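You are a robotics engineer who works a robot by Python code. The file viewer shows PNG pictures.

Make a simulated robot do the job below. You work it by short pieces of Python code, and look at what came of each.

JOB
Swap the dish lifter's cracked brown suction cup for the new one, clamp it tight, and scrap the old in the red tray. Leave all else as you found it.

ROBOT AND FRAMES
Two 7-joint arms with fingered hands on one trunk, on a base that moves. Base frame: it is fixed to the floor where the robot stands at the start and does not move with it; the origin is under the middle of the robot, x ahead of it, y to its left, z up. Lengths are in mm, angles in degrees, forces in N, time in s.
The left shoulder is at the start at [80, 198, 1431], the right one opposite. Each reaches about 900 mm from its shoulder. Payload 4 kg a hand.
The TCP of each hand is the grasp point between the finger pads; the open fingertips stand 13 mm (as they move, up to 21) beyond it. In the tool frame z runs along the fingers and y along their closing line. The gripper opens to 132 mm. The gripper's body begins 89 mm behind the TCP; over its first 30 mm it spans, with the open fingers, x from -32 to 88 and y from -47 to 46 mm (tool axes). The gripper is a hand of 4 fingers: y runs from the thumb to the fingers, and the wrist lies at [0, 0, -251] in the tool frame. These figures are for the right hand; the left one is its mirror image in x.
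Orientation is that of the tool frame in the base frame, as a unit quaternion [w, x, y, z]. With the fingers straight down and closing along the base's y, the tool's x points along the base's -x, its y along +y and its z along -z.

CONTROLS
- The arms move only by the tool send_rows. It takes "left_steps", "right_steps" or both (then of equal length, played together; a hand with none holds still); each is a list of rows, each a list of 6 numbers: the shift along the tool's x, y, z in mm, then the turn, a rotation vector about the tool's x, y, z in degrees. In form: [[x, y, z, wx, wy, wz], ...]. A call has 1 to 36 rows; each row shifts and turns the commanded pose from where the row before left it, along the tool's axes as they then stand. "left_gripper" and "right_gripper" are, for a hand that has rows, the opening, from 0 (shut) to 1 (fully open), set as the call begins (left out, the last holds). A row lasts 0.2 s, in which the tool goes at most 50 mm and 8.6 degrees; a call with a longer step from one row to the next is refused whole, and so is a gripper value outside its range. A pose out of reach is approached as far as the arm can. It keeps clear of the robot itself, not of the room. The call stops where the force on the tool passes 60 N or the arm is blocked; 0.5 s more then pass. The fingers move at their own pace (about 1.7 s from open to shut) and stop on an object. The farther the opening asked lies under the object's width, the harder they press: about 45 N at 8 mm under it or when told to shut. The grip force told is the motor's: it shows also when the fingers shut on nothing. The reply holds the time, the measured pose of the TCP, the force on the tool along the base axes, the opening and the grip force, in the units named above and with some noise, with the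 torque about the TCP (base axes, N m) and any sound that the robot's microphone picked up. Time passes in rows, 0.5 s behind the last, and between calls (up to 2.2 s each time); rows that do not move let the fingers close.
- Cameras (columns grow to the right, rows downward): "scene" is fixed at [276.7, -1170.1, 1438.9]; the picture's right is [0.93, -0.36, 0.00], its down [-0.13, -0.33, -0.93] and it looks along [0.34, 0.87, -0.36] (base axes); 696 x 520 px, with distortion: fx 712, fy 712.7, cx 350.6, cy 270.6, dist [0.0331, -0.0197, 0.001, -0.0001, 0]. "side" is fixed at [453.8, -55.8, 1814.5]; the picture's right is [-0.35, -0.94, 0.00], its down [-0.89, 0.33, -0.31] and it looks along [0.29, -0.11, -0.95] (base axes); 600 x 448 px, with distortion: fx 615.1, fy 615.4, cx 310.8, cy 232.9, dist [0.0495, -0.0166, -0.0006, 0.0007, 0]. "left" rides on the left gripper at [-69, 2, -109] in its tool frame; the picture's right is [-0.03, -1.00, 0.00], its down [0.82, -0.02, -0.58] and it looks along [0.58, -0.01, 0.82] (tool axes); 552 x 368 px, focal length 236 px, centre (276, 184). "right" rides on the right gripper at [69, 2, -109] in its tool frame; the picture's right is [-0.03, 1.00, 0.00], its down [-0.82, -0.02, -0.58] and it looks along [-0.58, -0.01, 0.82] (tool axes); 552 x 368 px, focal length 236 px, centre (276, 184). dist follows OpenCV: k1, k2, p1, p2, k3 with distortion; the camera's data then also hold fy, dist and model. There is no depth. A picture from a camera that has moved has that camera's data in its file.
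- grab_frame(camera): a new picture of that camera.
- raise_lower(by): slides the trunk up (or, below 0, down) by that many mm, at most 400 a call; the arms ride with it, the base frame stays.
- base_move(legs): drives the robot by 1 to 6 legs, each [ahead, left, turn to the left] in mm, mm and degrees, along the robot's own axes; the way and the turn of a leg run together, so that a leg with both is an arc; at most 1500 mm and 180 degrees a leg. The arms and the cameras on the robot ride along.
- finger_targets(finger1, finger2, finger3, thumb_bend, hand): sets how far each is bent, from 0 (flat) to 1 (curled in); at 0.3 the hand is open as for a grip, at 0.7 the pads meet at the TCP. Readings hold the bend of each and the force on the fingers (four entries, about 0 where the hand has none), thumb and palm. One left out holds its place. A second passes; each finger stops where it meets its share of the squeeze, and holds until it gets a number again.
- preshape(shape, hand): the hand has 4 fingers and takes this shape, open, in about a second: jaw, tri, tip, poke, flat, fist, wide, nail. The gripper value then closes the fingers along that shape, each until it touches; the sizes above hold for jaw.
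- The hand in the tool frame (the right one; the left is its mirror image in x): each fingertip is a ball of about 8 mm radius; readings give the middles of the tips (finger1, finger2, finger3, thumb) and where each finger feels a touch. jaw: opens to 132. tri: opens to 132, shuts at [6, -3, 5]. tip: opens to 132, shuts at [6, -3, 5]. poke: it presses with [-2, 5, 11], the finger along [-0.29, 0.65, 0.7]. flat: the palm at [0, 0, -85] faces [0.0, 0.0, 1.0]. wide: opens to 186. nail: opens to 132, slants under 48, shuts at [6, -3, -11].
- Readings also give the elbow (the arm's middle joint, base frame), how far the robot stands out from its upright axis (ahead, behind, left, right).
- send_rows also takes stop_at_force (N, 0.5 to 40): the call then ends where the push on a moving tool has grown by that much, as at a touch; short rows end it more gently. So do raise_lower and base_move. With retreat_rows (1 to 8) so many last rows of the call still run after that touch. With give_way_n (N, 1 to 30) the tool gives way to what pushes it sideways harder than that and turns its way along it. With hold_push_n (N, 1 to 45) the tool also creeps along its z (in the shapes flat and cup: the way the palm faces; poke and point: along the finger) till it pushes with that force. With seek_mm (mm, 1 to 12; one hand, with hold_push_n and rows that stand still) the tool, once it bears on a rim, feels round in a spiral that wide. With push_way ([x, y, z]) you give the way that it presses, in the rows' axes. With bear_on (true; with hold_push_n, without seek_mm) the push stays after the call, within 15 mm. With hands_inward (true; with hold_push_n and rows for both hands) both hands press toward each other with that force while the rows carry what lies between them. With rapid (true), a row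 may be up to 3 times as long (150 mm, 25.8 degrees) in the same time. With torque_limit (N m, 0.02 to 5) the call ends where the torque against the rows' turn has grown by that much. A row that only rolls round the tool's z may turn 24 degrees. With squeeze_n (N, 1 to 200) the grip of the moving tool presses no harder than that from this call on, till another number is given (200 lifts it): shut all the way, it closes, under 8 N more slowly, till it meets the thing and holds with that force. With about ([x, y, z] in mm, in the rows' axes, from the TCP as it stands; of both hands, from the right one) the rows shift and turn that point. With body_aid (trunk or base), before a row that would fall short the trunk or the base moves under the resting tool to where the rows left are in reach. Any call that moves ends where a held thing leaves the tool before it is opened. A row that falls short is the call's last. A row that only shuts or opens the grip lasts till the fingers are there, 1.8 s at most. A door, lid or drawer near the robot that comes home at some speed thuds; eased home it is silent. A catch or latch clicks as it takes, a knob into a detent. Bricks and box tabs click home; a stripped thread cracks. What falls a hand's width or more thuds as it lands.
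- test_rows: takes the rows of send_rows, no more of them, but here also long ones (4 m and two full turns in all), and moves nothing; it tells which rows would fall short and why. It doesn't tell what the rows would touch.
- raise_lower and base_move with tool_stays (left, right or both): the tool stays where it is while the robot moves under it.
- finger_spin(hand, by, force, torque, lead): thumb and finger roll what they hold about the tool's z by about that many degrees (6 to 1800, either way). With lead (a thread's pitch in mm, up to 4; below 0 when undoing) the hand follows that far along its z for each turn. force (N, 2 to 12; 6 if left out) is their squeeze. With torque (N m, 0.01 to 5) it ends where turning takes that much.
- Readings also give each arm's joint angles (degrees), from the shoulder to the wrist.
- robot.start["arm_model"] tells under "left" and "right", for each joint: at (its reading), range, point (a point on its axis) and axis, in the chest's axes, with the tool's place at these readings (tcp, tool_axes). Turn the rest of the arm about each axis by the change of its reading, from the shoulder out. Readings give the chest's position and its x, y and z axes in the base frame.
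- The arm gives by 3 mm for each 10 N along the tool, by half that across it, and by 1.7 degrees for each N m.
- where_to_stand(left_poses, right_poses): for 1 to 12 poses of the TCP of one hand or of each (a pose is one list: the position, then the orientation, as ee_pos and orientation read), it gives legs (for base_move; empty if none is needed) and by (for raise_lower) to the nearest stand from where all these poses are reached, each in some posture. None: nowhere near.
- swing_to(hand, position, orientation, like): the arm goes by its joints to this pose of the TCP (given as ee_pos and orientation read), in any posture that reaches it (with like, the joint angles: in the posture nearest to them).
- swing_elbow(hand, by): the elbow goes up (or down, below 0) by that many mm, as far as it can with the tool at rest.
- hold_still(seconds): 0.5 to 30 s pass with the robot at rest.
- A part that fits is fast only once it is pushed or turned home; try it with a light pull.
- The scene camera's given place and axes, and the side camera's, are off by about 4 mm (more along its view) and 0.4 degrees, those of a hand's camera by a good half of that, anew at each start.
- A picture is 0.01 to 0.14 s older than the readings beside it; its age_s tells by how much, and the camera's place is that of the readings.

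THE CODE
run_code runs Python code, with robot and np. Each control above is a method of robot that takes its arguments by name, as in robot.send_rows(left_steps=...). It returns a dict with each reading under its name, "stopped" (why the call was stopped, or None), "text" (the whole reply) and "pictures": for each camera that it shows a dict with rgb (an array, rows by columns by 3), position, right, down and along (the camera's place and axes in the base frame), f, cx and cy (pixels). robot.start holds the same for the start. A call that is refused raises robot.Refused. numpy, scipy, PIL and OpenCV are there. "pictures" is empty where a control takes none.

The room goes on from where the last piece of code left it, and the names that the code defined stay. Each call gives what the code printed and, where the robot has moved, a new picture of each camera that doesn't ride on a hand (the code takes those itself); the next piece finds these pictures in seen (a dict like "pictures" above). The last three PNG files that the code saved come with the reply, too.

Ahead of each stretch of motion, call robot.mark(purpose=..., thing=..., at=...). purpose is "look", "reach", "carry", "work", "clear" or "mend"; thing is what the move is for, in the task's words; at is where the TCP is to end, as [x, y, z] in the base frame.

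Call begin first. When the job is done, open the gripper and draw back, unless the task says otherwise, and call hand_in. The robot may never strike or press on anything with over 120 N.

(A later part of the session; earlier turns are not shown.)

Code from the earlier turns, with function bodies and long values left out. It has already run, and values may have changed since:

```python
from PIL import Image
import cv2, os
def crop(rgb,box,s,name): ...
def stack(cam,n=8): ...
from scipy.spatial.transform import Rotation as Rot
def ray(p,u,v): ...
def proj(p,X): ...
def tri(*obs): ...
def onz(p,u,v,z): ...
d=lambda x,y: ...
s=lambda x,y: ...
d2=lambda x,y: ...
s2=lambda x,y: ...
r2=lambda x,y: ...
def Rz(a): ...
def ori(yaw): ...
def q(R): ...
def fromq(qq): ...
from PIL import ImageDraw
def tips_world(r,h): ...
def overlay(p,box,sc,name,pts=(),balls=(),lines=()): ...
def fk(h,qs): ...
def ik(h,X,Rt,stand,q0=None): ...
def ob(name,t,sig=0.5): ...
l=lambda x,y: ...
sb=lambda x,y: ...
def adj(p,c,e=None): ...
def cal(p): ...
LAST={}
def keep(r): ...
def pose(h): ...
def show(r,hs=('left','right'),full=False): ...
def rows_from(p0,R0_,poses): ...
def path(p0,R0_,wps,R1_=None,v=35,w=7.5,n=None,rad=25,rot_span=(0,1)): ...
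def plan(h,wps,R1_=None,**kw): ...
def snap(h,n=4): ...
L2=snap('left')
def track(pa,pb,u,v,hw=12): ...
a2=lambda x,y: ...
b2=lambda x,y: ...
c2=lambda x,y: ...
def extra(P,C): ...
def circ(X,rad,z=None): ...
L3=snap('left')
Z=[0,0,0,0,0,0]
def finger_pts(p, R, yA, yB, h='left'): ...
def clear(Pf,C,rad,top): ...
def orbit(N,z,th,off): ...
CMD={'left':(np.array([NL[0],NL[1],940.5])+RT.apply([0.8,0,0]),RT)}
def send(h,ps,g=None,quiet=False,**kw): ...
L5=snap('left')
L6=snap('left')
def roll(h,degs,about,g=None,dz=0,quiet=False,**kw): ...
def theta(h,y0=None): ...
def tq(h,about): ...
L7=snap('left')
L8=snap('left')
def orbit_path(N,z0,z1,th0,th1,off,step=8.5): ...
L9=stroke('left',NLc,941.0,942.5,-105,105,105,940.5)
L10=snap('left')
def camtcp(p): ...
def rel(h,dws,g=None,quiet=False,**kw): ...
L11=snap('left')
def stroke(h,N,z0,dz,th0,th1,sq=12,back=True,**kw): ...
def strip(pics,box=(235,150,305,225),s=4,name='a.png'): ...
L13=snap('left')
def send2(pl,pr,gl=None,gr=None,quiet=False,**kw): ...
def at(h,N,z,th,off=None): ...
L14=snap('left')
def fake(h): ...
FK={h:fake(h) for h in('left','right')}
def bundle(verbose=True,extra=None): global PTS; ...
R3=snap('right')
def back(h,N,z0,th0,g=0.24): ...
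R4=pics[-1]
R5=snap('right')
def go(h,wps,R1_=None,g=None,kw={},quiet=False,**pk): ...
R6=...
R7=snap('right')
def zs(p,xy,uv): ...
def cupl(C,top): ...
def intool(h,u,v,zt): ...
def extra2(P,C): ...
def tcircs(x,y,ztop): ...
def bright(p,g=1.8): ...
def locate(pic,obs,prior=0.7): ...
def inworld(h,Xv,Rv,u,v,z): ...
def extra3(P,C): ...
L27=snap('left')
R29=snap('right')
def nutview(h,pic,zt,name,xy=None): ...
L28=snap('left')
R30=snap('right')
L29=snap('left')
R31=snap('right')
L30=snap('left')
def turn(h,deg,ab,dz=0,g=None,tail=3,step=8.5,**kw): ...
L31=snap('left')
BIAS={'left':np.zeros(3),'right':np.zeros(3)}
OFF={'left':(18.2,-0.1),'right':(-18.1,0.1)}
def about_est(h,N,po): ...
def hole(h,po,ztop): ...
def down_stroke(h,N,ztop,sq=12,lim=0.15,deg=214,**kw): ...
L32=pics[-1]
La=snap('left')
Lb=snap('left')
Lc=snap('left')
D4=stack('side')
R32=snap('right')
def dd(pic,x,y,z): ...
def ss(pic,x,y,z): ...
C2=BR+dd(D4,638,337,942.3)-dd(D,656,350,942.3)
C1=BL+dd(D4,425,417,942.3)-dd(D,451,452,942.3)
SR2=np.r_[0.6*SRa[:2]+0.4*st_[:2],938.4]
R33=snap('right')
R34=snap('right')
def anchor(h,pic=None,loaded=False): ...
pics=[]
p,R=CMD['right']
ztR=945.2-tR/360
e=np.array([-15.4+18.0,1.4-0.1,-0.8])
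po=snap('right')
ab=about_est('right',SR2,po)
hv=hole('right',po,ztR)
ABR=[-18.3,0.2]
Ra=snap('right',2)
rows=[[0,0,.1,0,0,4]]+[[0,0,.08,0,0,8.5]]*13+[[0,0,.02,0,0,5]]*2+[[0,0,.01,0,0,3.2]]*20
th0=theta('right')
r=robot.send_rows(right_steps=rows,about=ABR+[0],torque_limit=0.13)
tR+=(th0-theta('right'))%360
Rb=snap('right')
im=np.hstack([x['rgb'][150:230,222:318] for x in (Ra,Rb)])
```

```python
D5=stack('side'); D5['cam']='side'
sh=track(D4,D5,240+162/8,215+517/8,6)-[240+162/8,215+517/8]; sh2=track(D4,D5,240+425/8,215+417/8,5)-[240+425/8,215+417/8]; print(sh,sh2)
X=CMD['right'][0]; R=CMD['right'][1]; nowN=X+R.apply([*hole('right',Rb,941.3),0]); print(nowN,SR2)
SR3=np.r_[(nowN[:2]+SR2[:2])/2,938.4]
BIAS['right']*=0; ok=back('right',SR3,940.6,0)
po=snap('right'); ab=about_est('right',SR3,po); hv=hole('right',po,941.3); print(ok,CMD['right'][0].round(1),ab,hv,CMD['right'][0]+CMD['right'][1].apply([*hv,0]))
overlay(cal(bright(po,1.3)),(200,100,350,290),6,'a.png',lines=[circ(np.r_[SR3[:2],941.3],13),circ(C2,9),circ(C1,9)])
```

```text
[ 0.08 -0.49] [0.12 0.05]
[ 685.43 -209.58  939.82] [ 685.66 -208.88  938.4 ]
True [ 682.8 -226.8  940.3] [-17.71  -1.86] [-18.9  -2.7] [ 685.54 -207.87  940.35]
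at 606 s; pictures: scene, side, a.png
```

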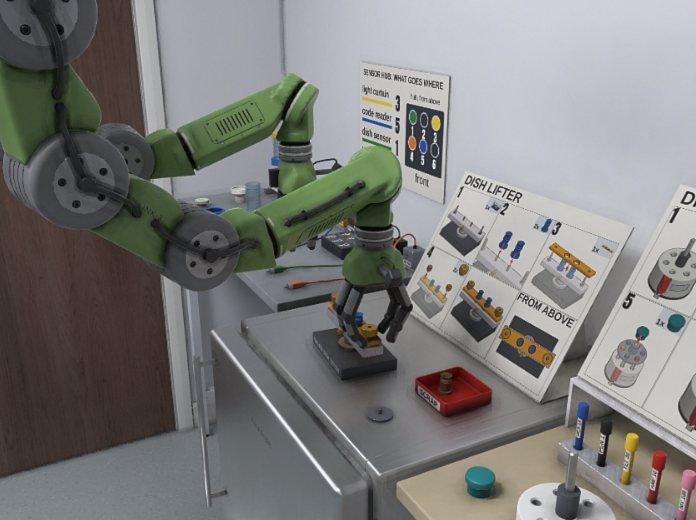

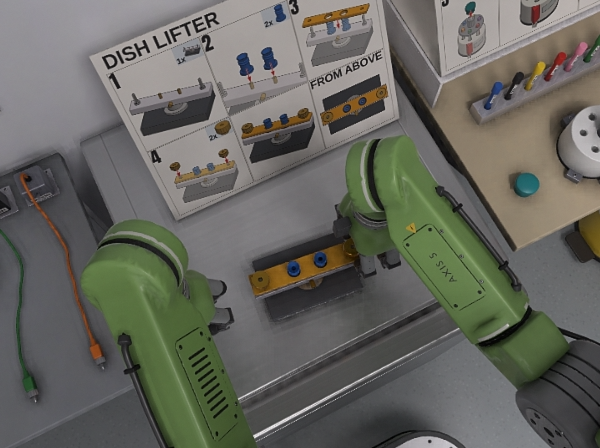

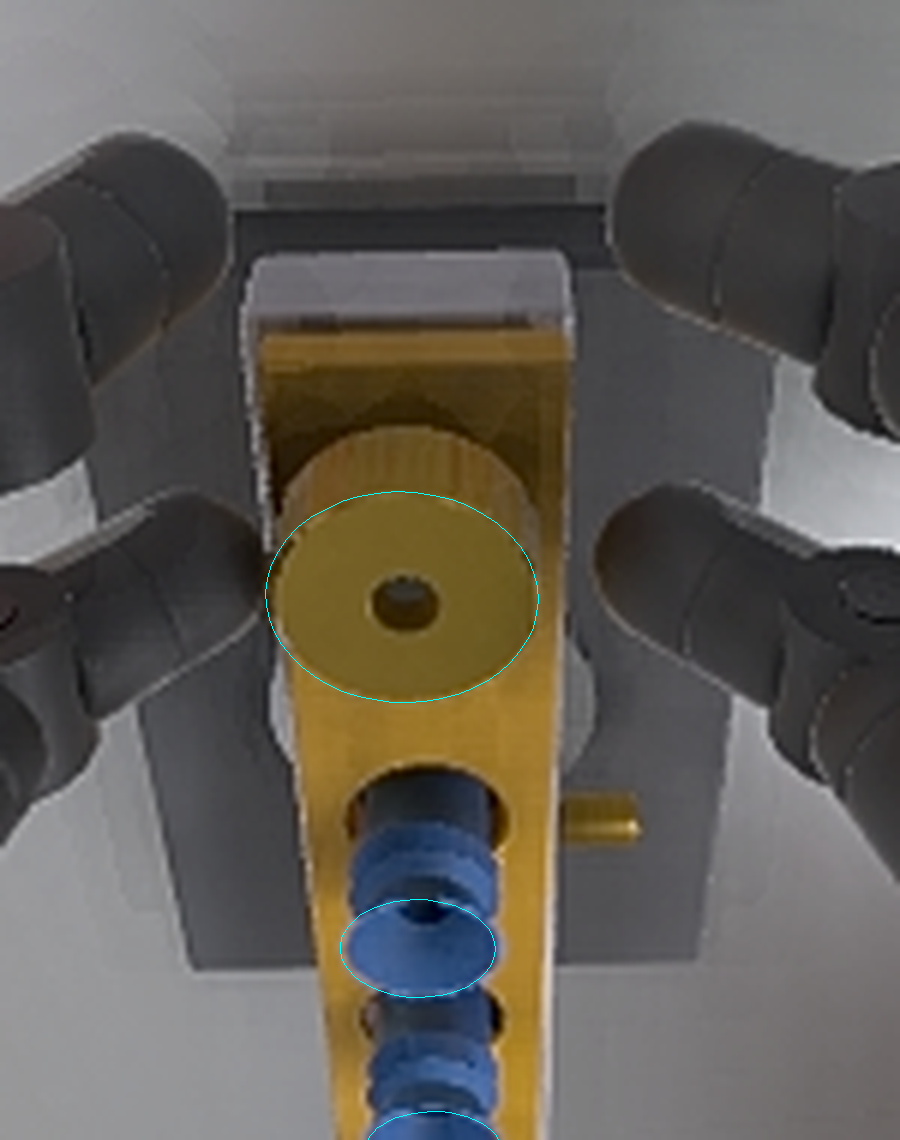

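```python
p,R=CMD['right']; e=np.array([-0.4,-2.5,0])
r=send('right',[(p+R.apply(e*.6),R),(p+R.apply(e),R)],quiet=True)
po=snap('right'); ab=about_est('right',SR3,po); hv=hole('right',po,941.3); print(CMD['right'][0].round(1),ab,hv)
r=keep(robot.send_rows(right_steps=[Z]*3,right_gripper=0,squeeze_n=24)); print(LAST['right_finger forces'],LAST['right_touch'],tq('right',ABR+[0]),LAST['right_mean force'])
Ra=snap('right',2); anchor('right',Ra); hv=hole('right',Ra,941.3); print(CMD['right'][0],hv)
nutview('right',Ra,CMD['right'][0][2]-941.3,'b.png')
```

```text
[ 685.9 -226.7  939.4] [-17.67   0.26] [-17.5  -0.1]
[0.0, 21.1, 20.4, 0.0, 0.0, 0.0] [None, [-19.4, 13.3, 4.7], [-18.6, -12.1, 4.7], None] [-0.05  0.03  0.06] [-0.33, 0.01, -0.25]
[ 685.72 -226.59  938.97] [-17.5  -0.1]
at 609 s; pictures: scene, side, b.png
```

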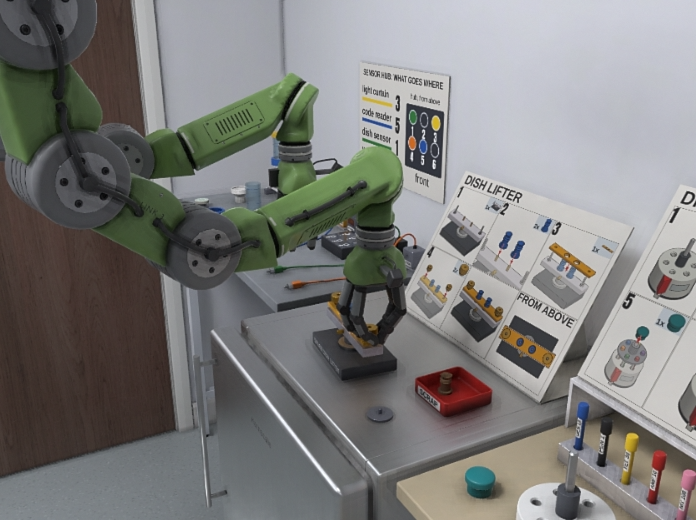

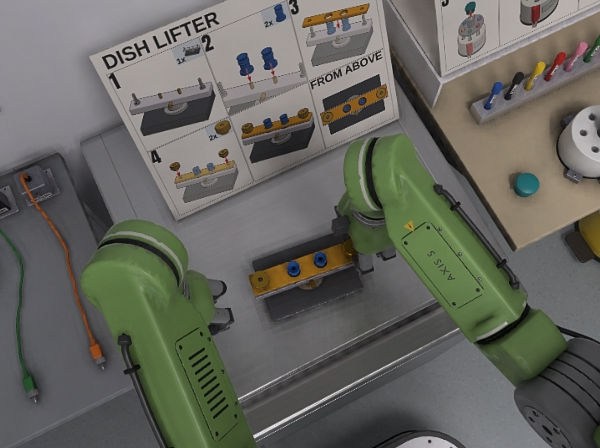

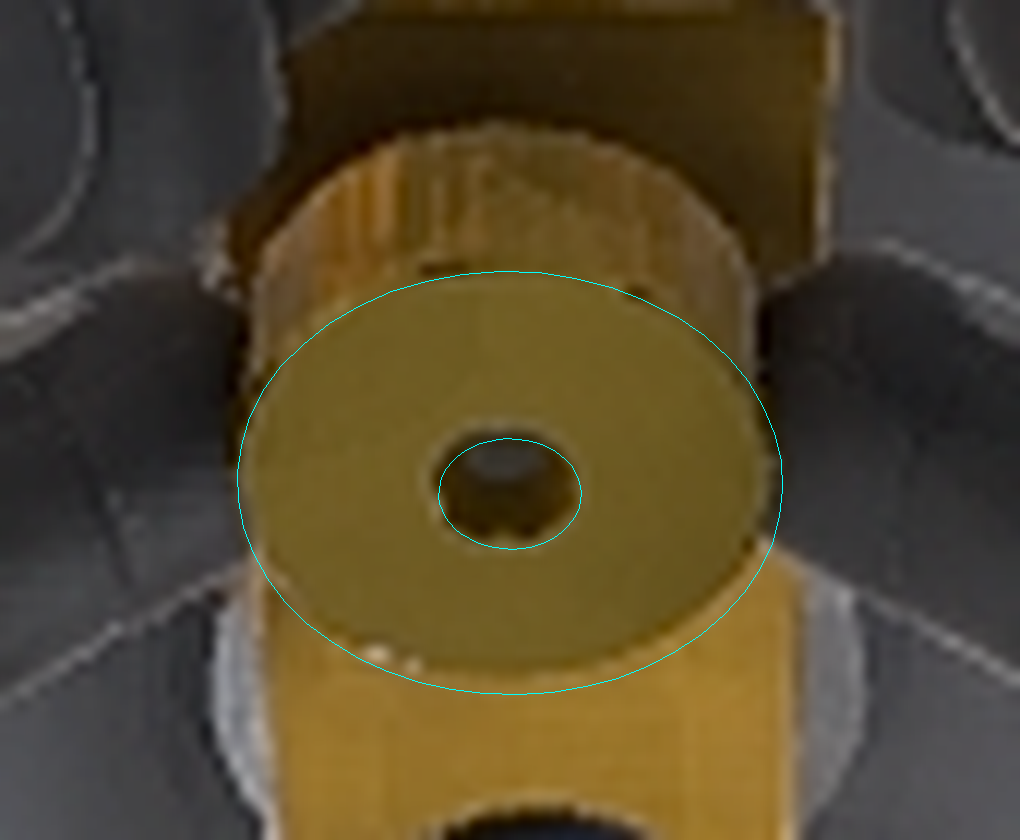

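```python
ABR=[-17.9,0.0]
d_=turn('right',70,ABR,step=3.5,torque_limit=0.10,tail=0); tR+=d_%360
Rb=snap('right'); anchor('right',Rb); print(tR,CMD['right'][0],hole('right',Rb,941.3),LAST['right_wrist_torque'])
im=np.hstack([x['rgb'][150:230,222:318] for x in (Ra,Rb)]); Image.fromarray(im).resize((1344,560),Image.LANCZOS).save('a.png')
```

```text
t 612.2 ab [-17.9   0. ] F [3.9, 3.7, -2.4] mean None Tz 0.09 z 940.2 th -0.3 -> -45.4 [0.1, 20.1, 21.3, 0.0] [None, [-16.4, 11.7, 5.3], [-17.2, -12.2, 3.9], None] ['stopped in row 14 (right hand): the torque grew by the amount asked; the commanded pose is now the measured one']
1518.3448621358634 [ 674.58 -218.62  940.39] [-14.9  -0.1] [-0.02, 0.03, 0.09]
at 612 s; pictures: scene, side, a.png
```

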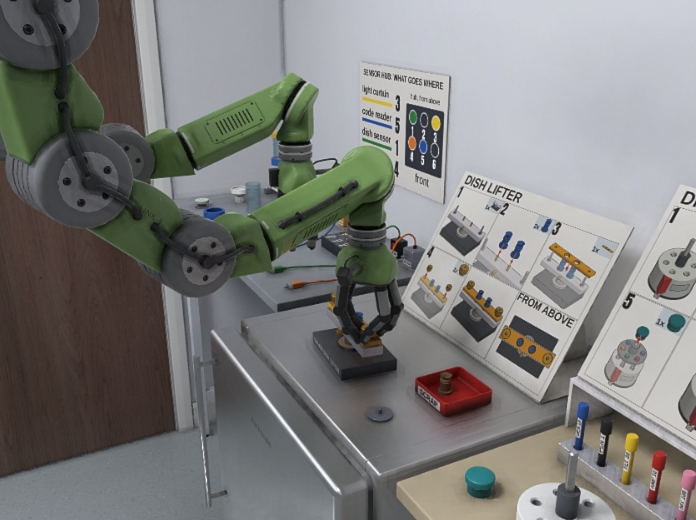

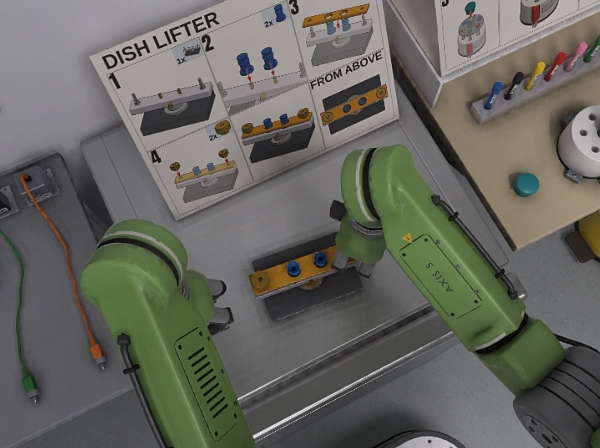

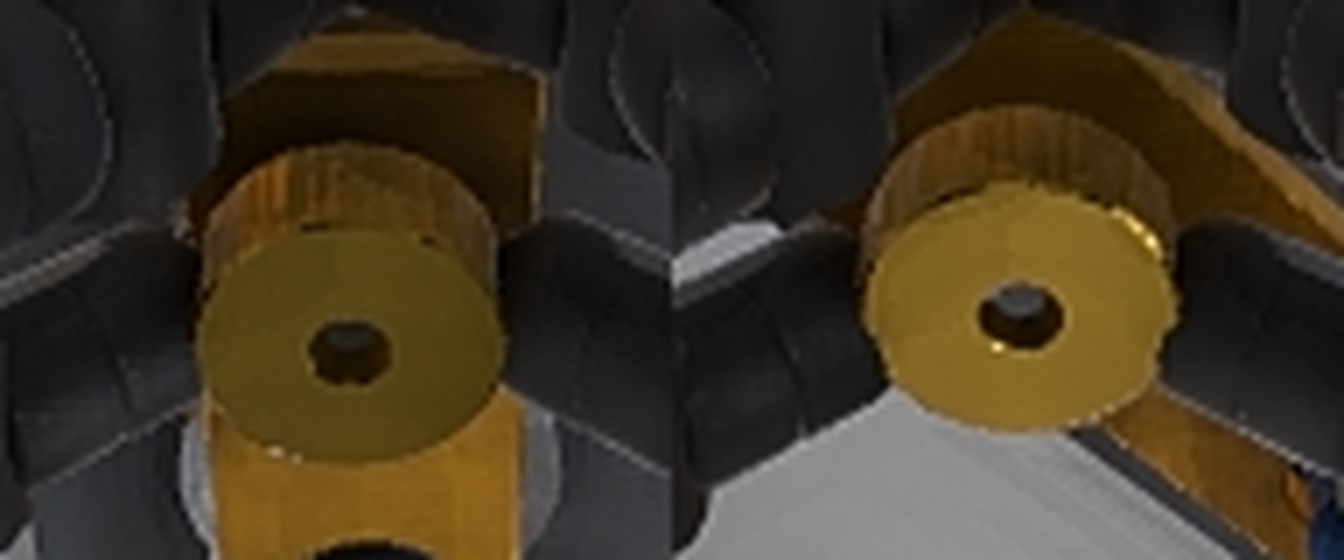

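```python
def centre(h,N,z0,th,ztop,aim):
    BIAS[h]*=0
    if not back(h,N,z0,th): return None
    for i in range(2):
        po=snap(h); X=anchor(h,po); R=CMD[h][1]
        ab=R.inv().apply(np.r_[N[:2],X[2]]-X)[:2]; hv=hole(h,po,ztop); est=0.35*ab+0.65*hv; print(X.round(1),ab.round(1),hv.round(1))
        e=np.r_[est-aim,0]
        if (abs(e[0])<0.8 and abs(e[1])<1.6) or i==1: break
        send(h,[(X+R.apply(e*.6),R),(X+R.apply(e),R)],quiet=True)
    return po,est
po,est=centre('right',np.array([685.6,-208.8]),940.2,0,941.3,np.array([-18.2,0]))
nutview('right',po,CMD['right'][0][2]-941.3,'b.png'); print(est)
```

```text
[ 686.3 -228.   938. ] [-19.2   0.6] [-18.9   0.9]
[ 685.5 -227.2  939.4] [-18.4  -0.2] [-19.1   0.3]
[-18.86   0.13]
at 617 s; pictures: scene, side, b.png
```

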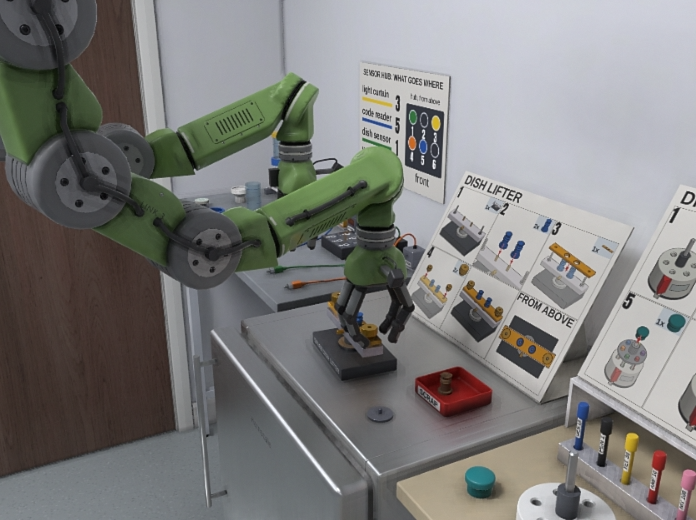

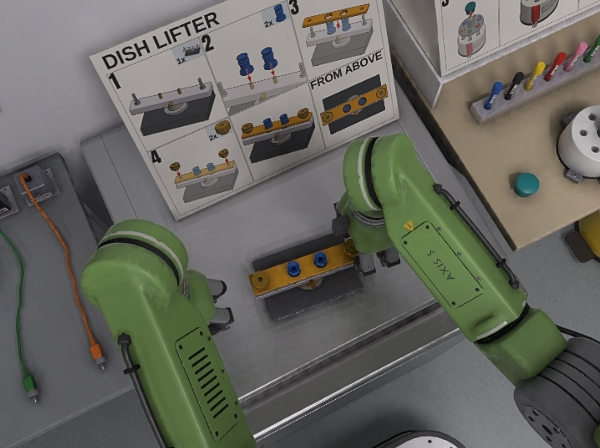

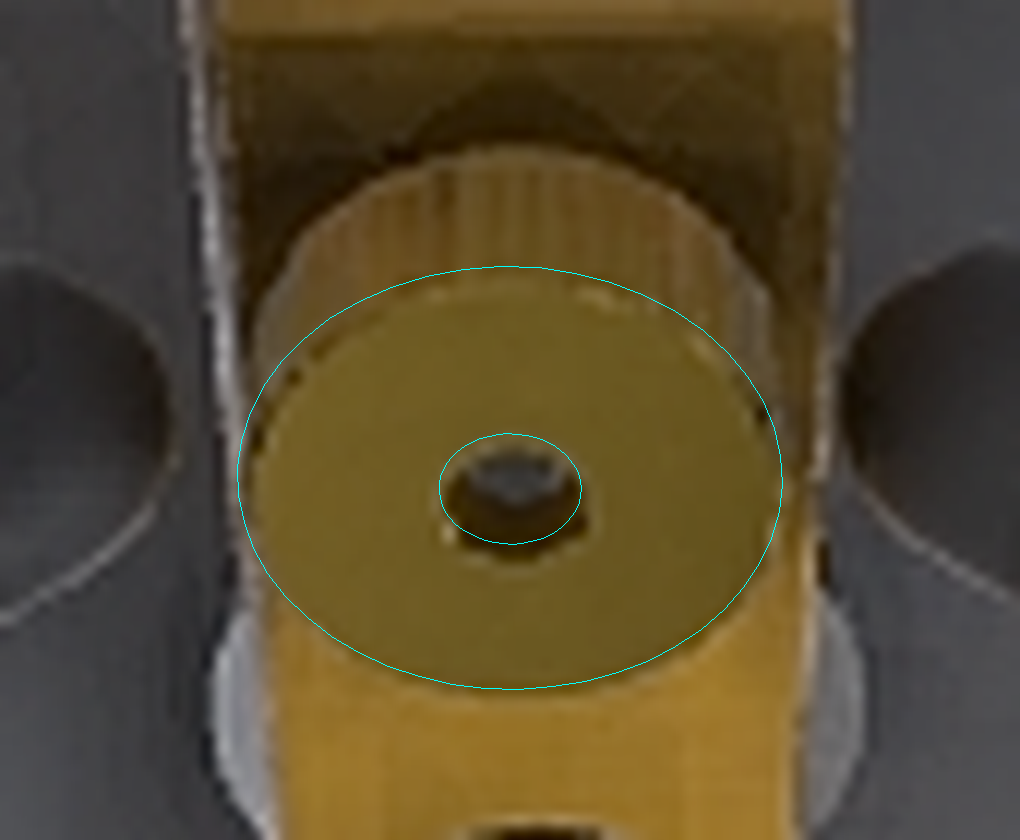

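```python
ABR=[-18.6,0.1]
r=keep(robot.send_rows(right_steps=[Z]*2,right_gripper=0,squeeze_n=45)); print(LAST['right_finger forces'],LAST['right_touch'],tq('right',ABR+[0]),LAST['right_force'])
Ra=snap('right',1); anchor('right',Ra); print(hole('right',Ra,941.3))
if np.hypot(*LAST['right_force'][:2])<8:
    d_=turn('right',12,ABR,step=4,torque_limit=0.33,tail=0)
Rb=snap('right',1); anchor('right',Rb); print(CMD['right'][0],hole('right',Rb,941.3),LAST['right_wrist_torque'])
im=np.hstack([x['rgb'][150:230,222:318] for x in (Ra,Rb)]); Image.fromarray(im).resize((1344,560),Image.LANCZOS).save('a.png')
```

```text
[0.1, 36.4, 36.6, 0.1, 0.0, 0.0] [None, [-21.0, 13.5, 2.5], [-20.1, -11.6, 3.7], None] [ 0.02  0.   -0.01] [-0.2, -4.6, -1.9]
[-22.1   0.1]
t 623.2 ab [-18.6   0.1] F [-0.9, -8.5, -2.4] mean None Tz 0.2 z 937.6 th -0.2 -> -11.4 [0.0, 39.1, 37.2, 0.0] [None, [-20.3, 13.1, 2.9], [-19.2, -11.6, 2.8], None] []
[ 680.62 -231.19  937.95] [-22.1   0.1] [-0.11, -0.02, 0.19]
at 623 s; pictures: scene, side, a.png
```

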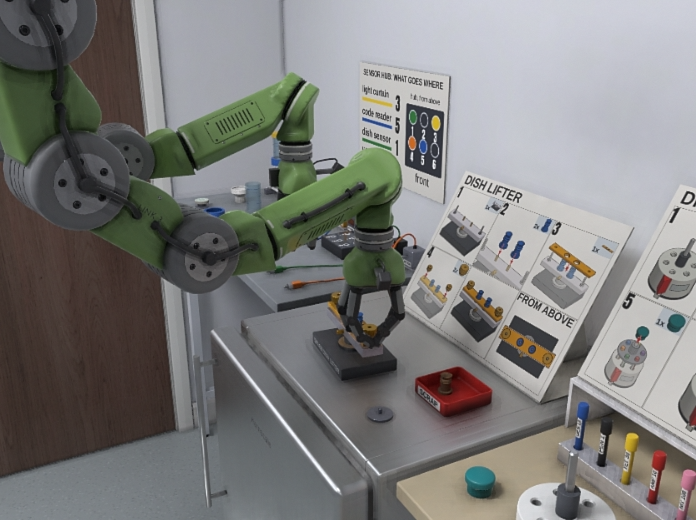

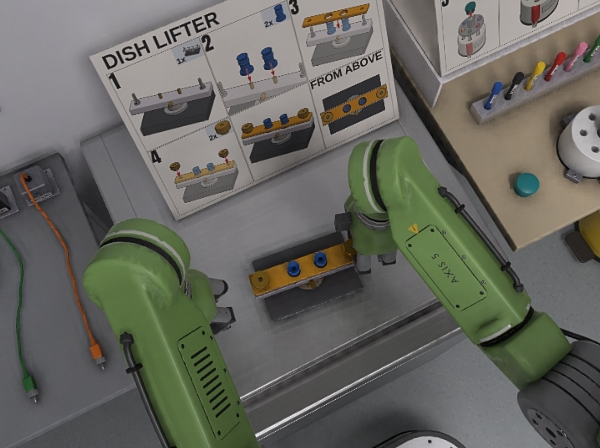

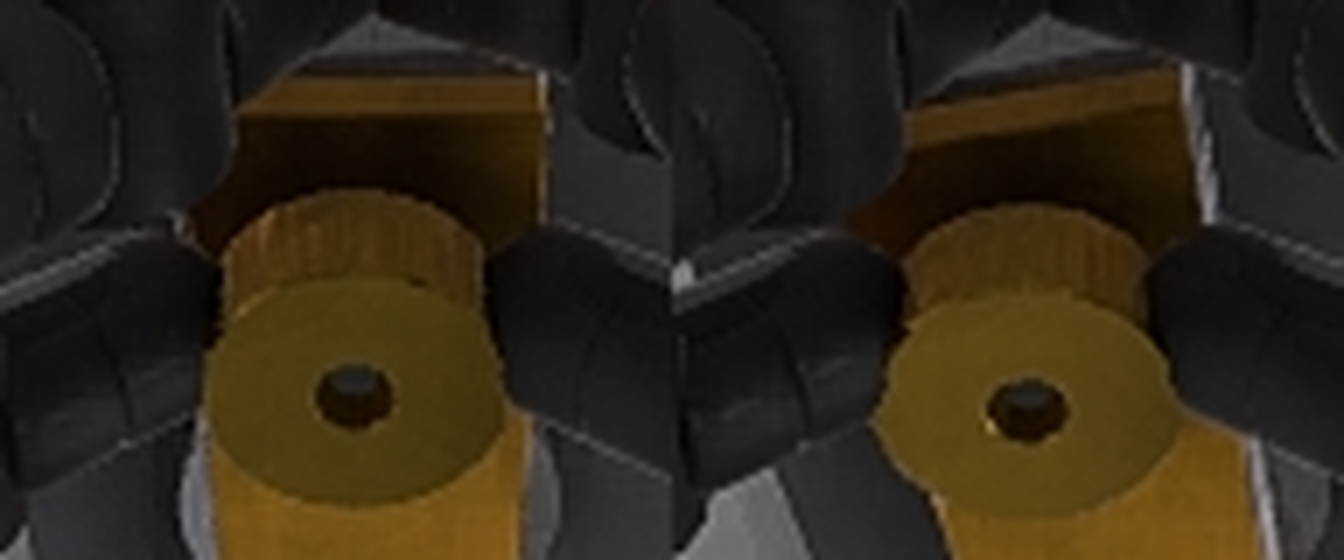

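```python
Rc=snap('right',8)
def hole2(h,pic,zt,c0):
    g=cv2.GaussianBlur(pic['rgb'][...,0].astype(np.float32),(0,0),0.6); cf=cal(FK[h]); t=np.linspace(0,2*np.pi,32,endpoint=False)
    def samp(c,rad):
        uv=proj(cf,np.stack([c[0]+rad*np.cos(t),c[1]+rad*np.sin(t),np.full_like(t,zt)],1))-.5
        return cv2.remap(g,uv[:,0].astype(np.float32)[None],uv[:,1].astype(np.float32)[None],cv2.INTER_CUBIC)[0]
    best=None
    for dx in np.arange(-7,7.01,.15):
        for dy in np.arange(-2.4,2.41,.15):
            c=np.array(c0)+[dx,dy]; sc=np.median(samp(c,4.1)-samp(c,2.8))
            if best is None or sc>best[0]: best=(sc,c)
    return best[1]
def unwrap(h,pic,zt,c):
    sx=-1 if h=='left' else 1; cf=cal(FK[h]); a=np.radians(np.arange(-60,60.01,.25)); zz=np.arange(1.5,11,.25)
    A,ZZ=np.meshgrid(a,zz); P_=np.stack([c[0]+sx*12.8*np.cos(A),c[1]+sx*12.8*np.sin(A),zt+ZZ],-1).reshape(-1,3)
    uv=(proj(cf,P_)-.5).reshape(*A.shape,2).astype(np.float32)
    return cv2.remap(pic['rgb'].astype(np.float32).sum(2),uv[...,0],uv[...,1],cv2.INTER_CUBIC)
items=[('La','left',La,-2.5),('Lb','left',Lb,-3),('Lc','left',Lc,-3.1),('Rpo','right',po,-1.9),('Ra','right',Ra,-2.8),('Rb','right',Rb,-3.3),('Rc','right',Rc,-3.3),('R3','right',R3,0),('L5','left',L5,-1.5),('L6','left',L6,-1.5),('L7','left',L7,-1.5)]
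ims=[];UW={}
from scipy.ndimage import gaussian_filter1d as gf
ang=np.arange(-60,60.01,.25)
for n,h,pic,zt in items:
    c=hole2(h,pic,zt,OFF[h]); U=unwrap(h,pic,zt,c); Un=U/gf(U,24,axis=1)-1; UW[n]=Un.mean(0)
    Ns=np.arange(20,70); w=np.hanning(len(ang)); sp=np.array([np.sum(w*UW[n]*np.exp(1j*N*np.radians(ang))) for N in Ns]); k=np.argmax(abs(sp))
    print(n,c,'N',Ns[k],abs(sp[k]).round(1),np.degrees(np.angle(sp[k])).round())
    ims.append(np.clip(128+Un*500,0,255)); ims.append(np.zeros((4,len(ang))))
im=np.vstack(ims).astype(np.uint8); Image.fromarray(im).resize((im.shape[1]*2,im.shape[0]*2)).save('a.png')
```

```text
La [18.85 -0.7 ] N 36 3.8 148.0
Lb [18.4  -0.85] N 21 3.4 132.0
Lc [12.55  0.2 ] N 38 11.9 -27.0
Rpo [-19.25   0.25] N 39 5.9 42.0
Ra [-21.8   0.1] N 35 4.7 -84.0
Rb [-22.85   0.1 ] N 26 3.0 118.0
Rc [-23.    0.1] N 26 3.0 120.0
R3 [-19.25   0.1 ] N 38 5.7 49.0
L5 [17.65 -0.25] N 38 2.7 44.0
L6 [18.25 -0.55] N 38 9.0 -24.0
L7 [18.55 -0.7 ] N 38 8.3 -35.0
at 623 s; pictures: a.png
```

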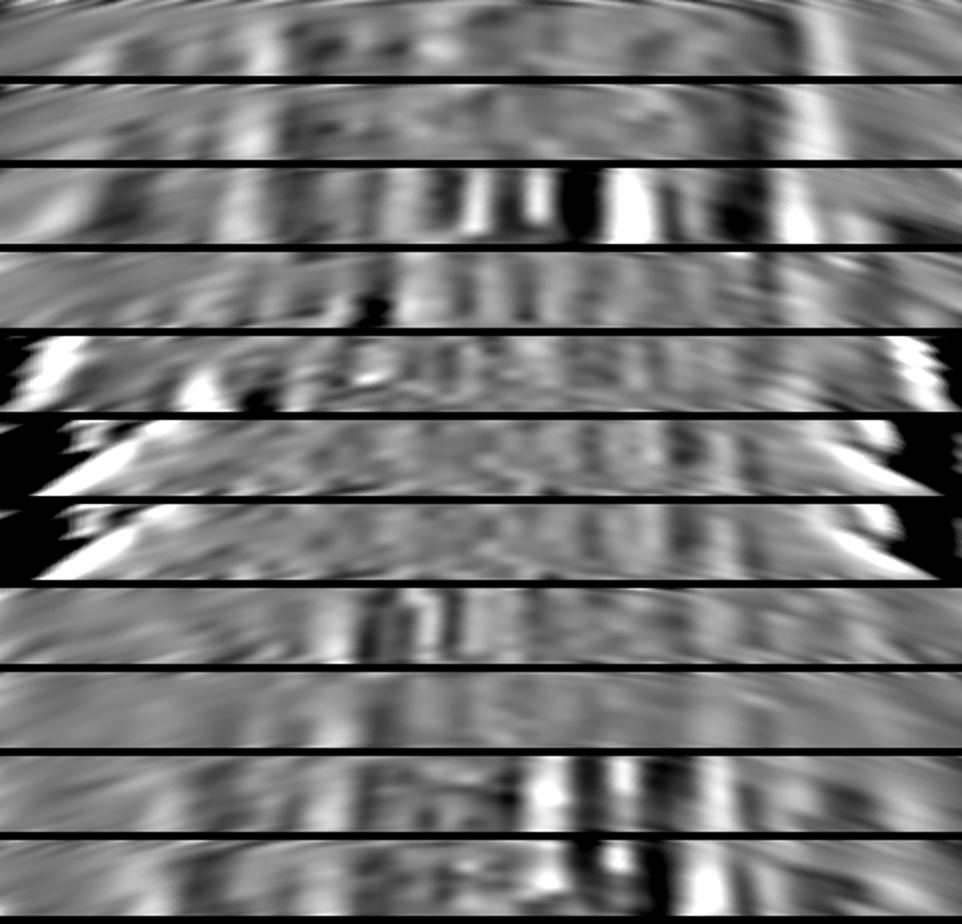

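```python
def sheet(items,name):
    ims=[]
    for n,h,pic,zt in items:
        c=hole2(h,pic,zt,OFF[h]); U=unwrap(h,pic,zt,c); U=np.maximum(U,10); Un=U/gf(U,30,axis=1)-1
        im=Image.fromarray(np.clip(128+Un*600,0,255).astype(np.uint8)).resize((962,60)).convert('RGB'); ImageDraw.Draw(im).text((4,4),n+' %.1f'%c[0],fill=(255,0,0)); ims.append(np.array(im)); ims.append(np.zeros((4,962,3),np.uint8))
    Image.fromarray(np.vstack(ims)).save(name)
sheet([('L2','left',L2,34.4),('L3','left',L3,-1),('L5','left',L5,-1.5),('L6','left',L6,-1.5),('L7','left',L7,-1.5),('L8','left',L8,-2),('L9','left',L9,-1.5),('L10','left',L10,2.5),('L11','left',L11,3),('L13','left',L13,-1),('L14','left',L14,-1),('L27','left',L27,.6),('L28','left',L28,.3),('L29','left',L29,.3),('L30','left',L30,.3),('L31','left',L31,.3),('L32','left',L32,-.6),('La','left',La,-2.5),('Lb','left',Lb,-3),('Lc','left',Lc,-3.1)][2:],'a.png')
sheet([('R3','right',R3,0),('R4','right',R4,-2.5),('R5','right',R5,-2.5),('R6','right',R6,-2.5),('R7','right',R7,-2.5),('R29','right',R29,-.3),('R30','right',R30,-.5),('R31','right',R31,-.5),('R32','right',R32,-.5),('R33','right',R33,-.5),('R34','right',R34,-.5),('Rpo','right',po,-1.9),('Ra','right',Ra,-2.8),('Rc','right',Rc,-3.3)],'b.png')
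```

```text
at 623 s; pictures: a.png, b.png
```

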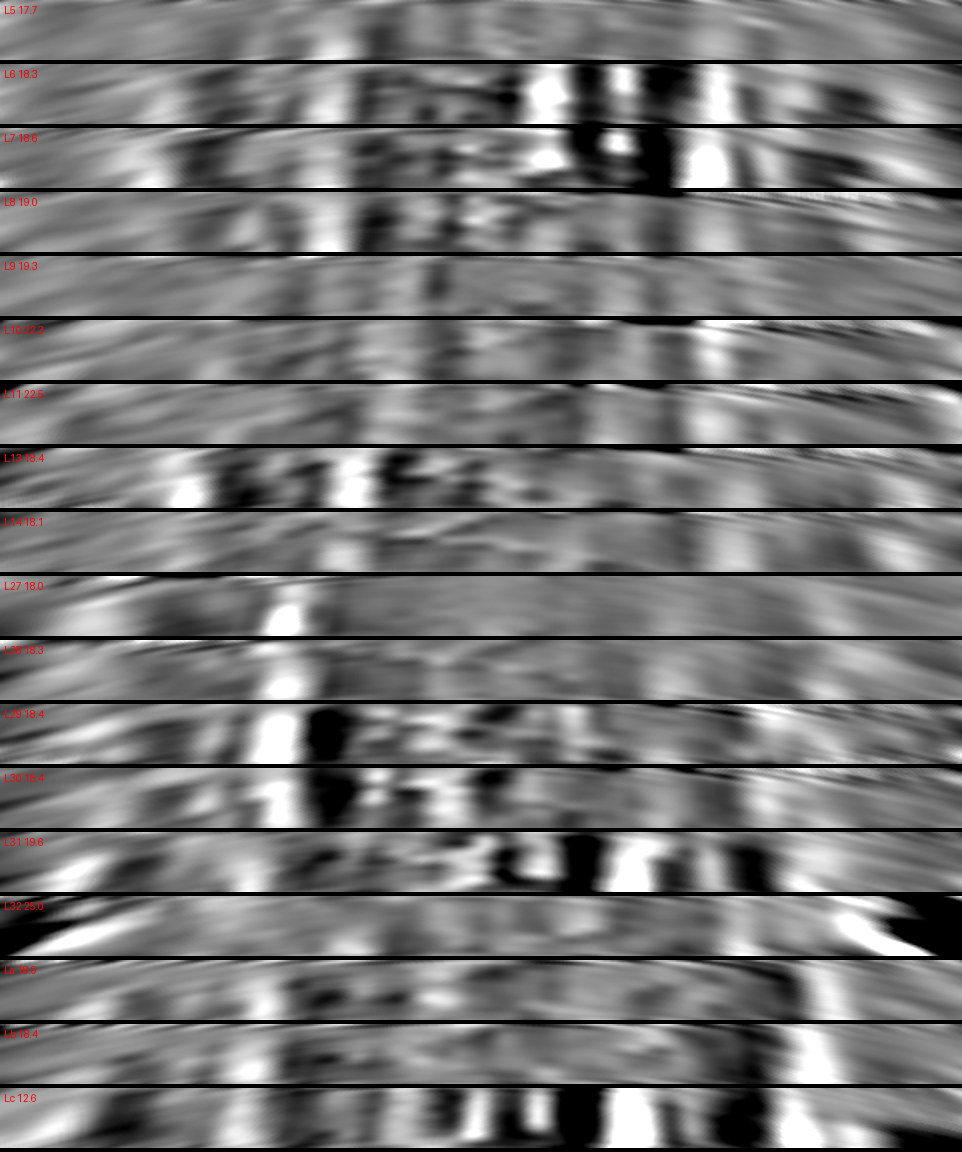

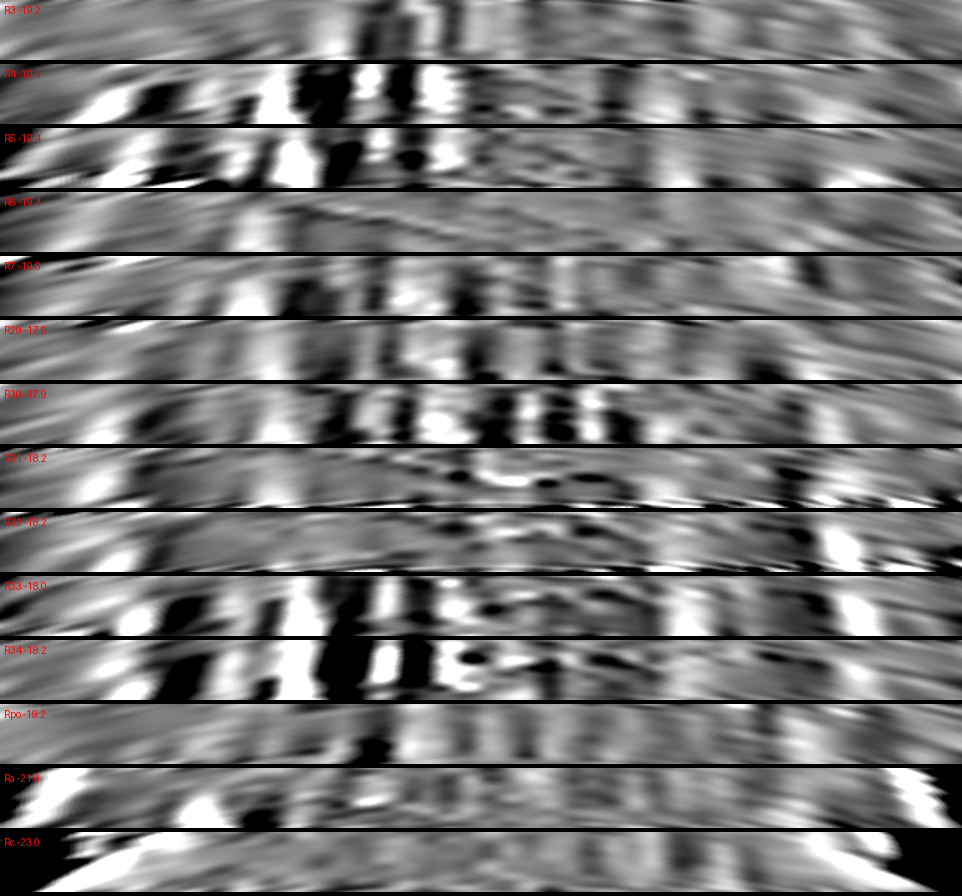

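```python
r=robot.hold_still(seconds=0.5); show(r,('right',),True); print(tq('right',[-23,0,0]))
Rd=snap('right',2); anchor('right',Rd); print(hole2('right',Rd,CMD['right'][0][2]-941.3,(-20,0)))
D6=stack('side',4); D6['cam']='side'
print(track(D5,D6,240+162/8,215+517/8,6)-[240+162/8,215+517/8],track(D5,D6,240+638/8,215+337/8,5)-[240+638/8,215+337/8])
```

```text
stopped: None
  time_s: 623.7
  right_ee_pos: [679.8, -231.8, 937.5]
  right_orientation: [-0.002, -0.634, 0.774, 0.001]
  right_force: [-2.0, -9.7, -1.4]
  right_mean force: [-1.58, -8.63, -1.37]
  right_wrist_torque: [-0.05, 0.01, 0.2]
  right_gripper_width: 5.4
  right_finger_force: 45.6
  right_shape: jaw
  right_bend: [0.71, 0.66, 0.66, 0.72]
  right_finger forces: [0.0, 39.1, 36.9, 0.0, 0.0, 0.1]
  right_fingertips: [[18.8, 5.7, 4.4], [-17.8, 17.2, 2.8], [-17.9, -15.9, 3.0], [18.1, -1.8, 3.5]]
  right_touch: [-, [-20.1, 13.1, 3.1], [-19.0, -12.7, 3.1], -]
  right_joint angles: [-12.4, 7.3, 30.7, 65.7, 132.5, 130.5, -17.2]
  right_elbow: [389.8, -324.1, 1153.4]
  trunk travel left (down, up): [-840.0, 0.0]
  robot x, y, heading: [144.9, -192.6, 6.6]
  stands out: [618.0, 275.0, 275.0, 281.0]
  chest position: [147.7, -192.3, 1430.7]
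  chest axes: [[0.9936, 0.1126, -0.0021], [-0.1126, 0.9936, 0.0014], [0.0022, -0.0011, 1.0]]
[-0.02  0.    0.2 ]
[-22.65   0.15]
[ 0.12 -0.18] [0.73 0.26]
at 624 s; pictures: scene, side
```

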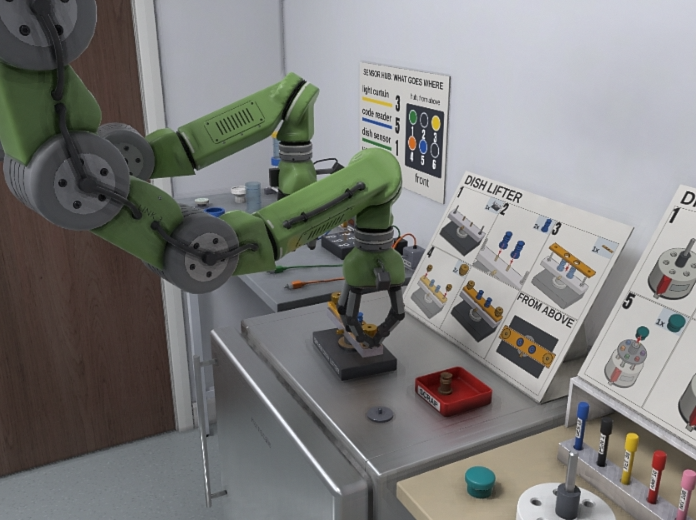

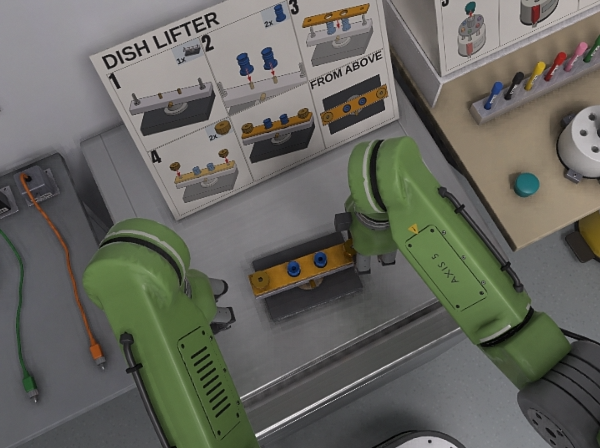

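```python
from PIL import Image
pr=robot.grab_frame(camera='right')['pictures']['right']
ps_=robot.grab_frame(camera='side')['pictures']['side']
pc_=robot.grab_frame(camera='scene')['pictures']['scene']
Image.fromarray(pr['rgb']).resize((1104,736),Image.LANCZOS).save('r.png')
Image.fromarray(ps_['rgb']).resize((1200,896),Image.LANCZOS).save('s.png')
Image.fromarray(pc_['rgb']).resize((1392,1040),Image.LANCZOS).save('c.png')
for k in ['right_ee_pos','right_force','right_wrist_torque','right_finger forces','right_fingertips','right_touch','right_gripper_width',"right joints allow a turn about the tool's z of",'right_joint angles','left_ee_pos','left_joint angles']:
    print(k,LAST.get(k))
```

```text
right_ee_pos [679.8, -231.8, 937.5]
right_force [-2.0, -9.7, -1.4]
right_wrist_torque [-0.05, 0.01, 0.2]
right_finger forces [0.0, 39.1, 36.9, 0.0, 0.0, 0.1]
right_fingertips [[18.8, 5.7, 4.4], [-17.8, 17.2, 2.8], [-17.9, -15.9, 3.0], [18.1, -1.8, 3.5]]
right_touch [None, [-20.1, 13.1, 3.1], [-19.0, -12.7, 3.1], None]
right_gripper_width 5.4
right joints allow a turn about the tool's z of [190.0, -160.0]
right_joint angles [-12.4, 7.3, 30.7, 65.7, 132.5, 130.5, -17.2]
left_ee_pos [644.3, 39.6, 1019.0]
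left_joint angles [-3.3, -6.1, 62.3, 54.0, 124.5, 142.2, -151.0]
at 624 s; pictures: r.png, s.png, c.png
```

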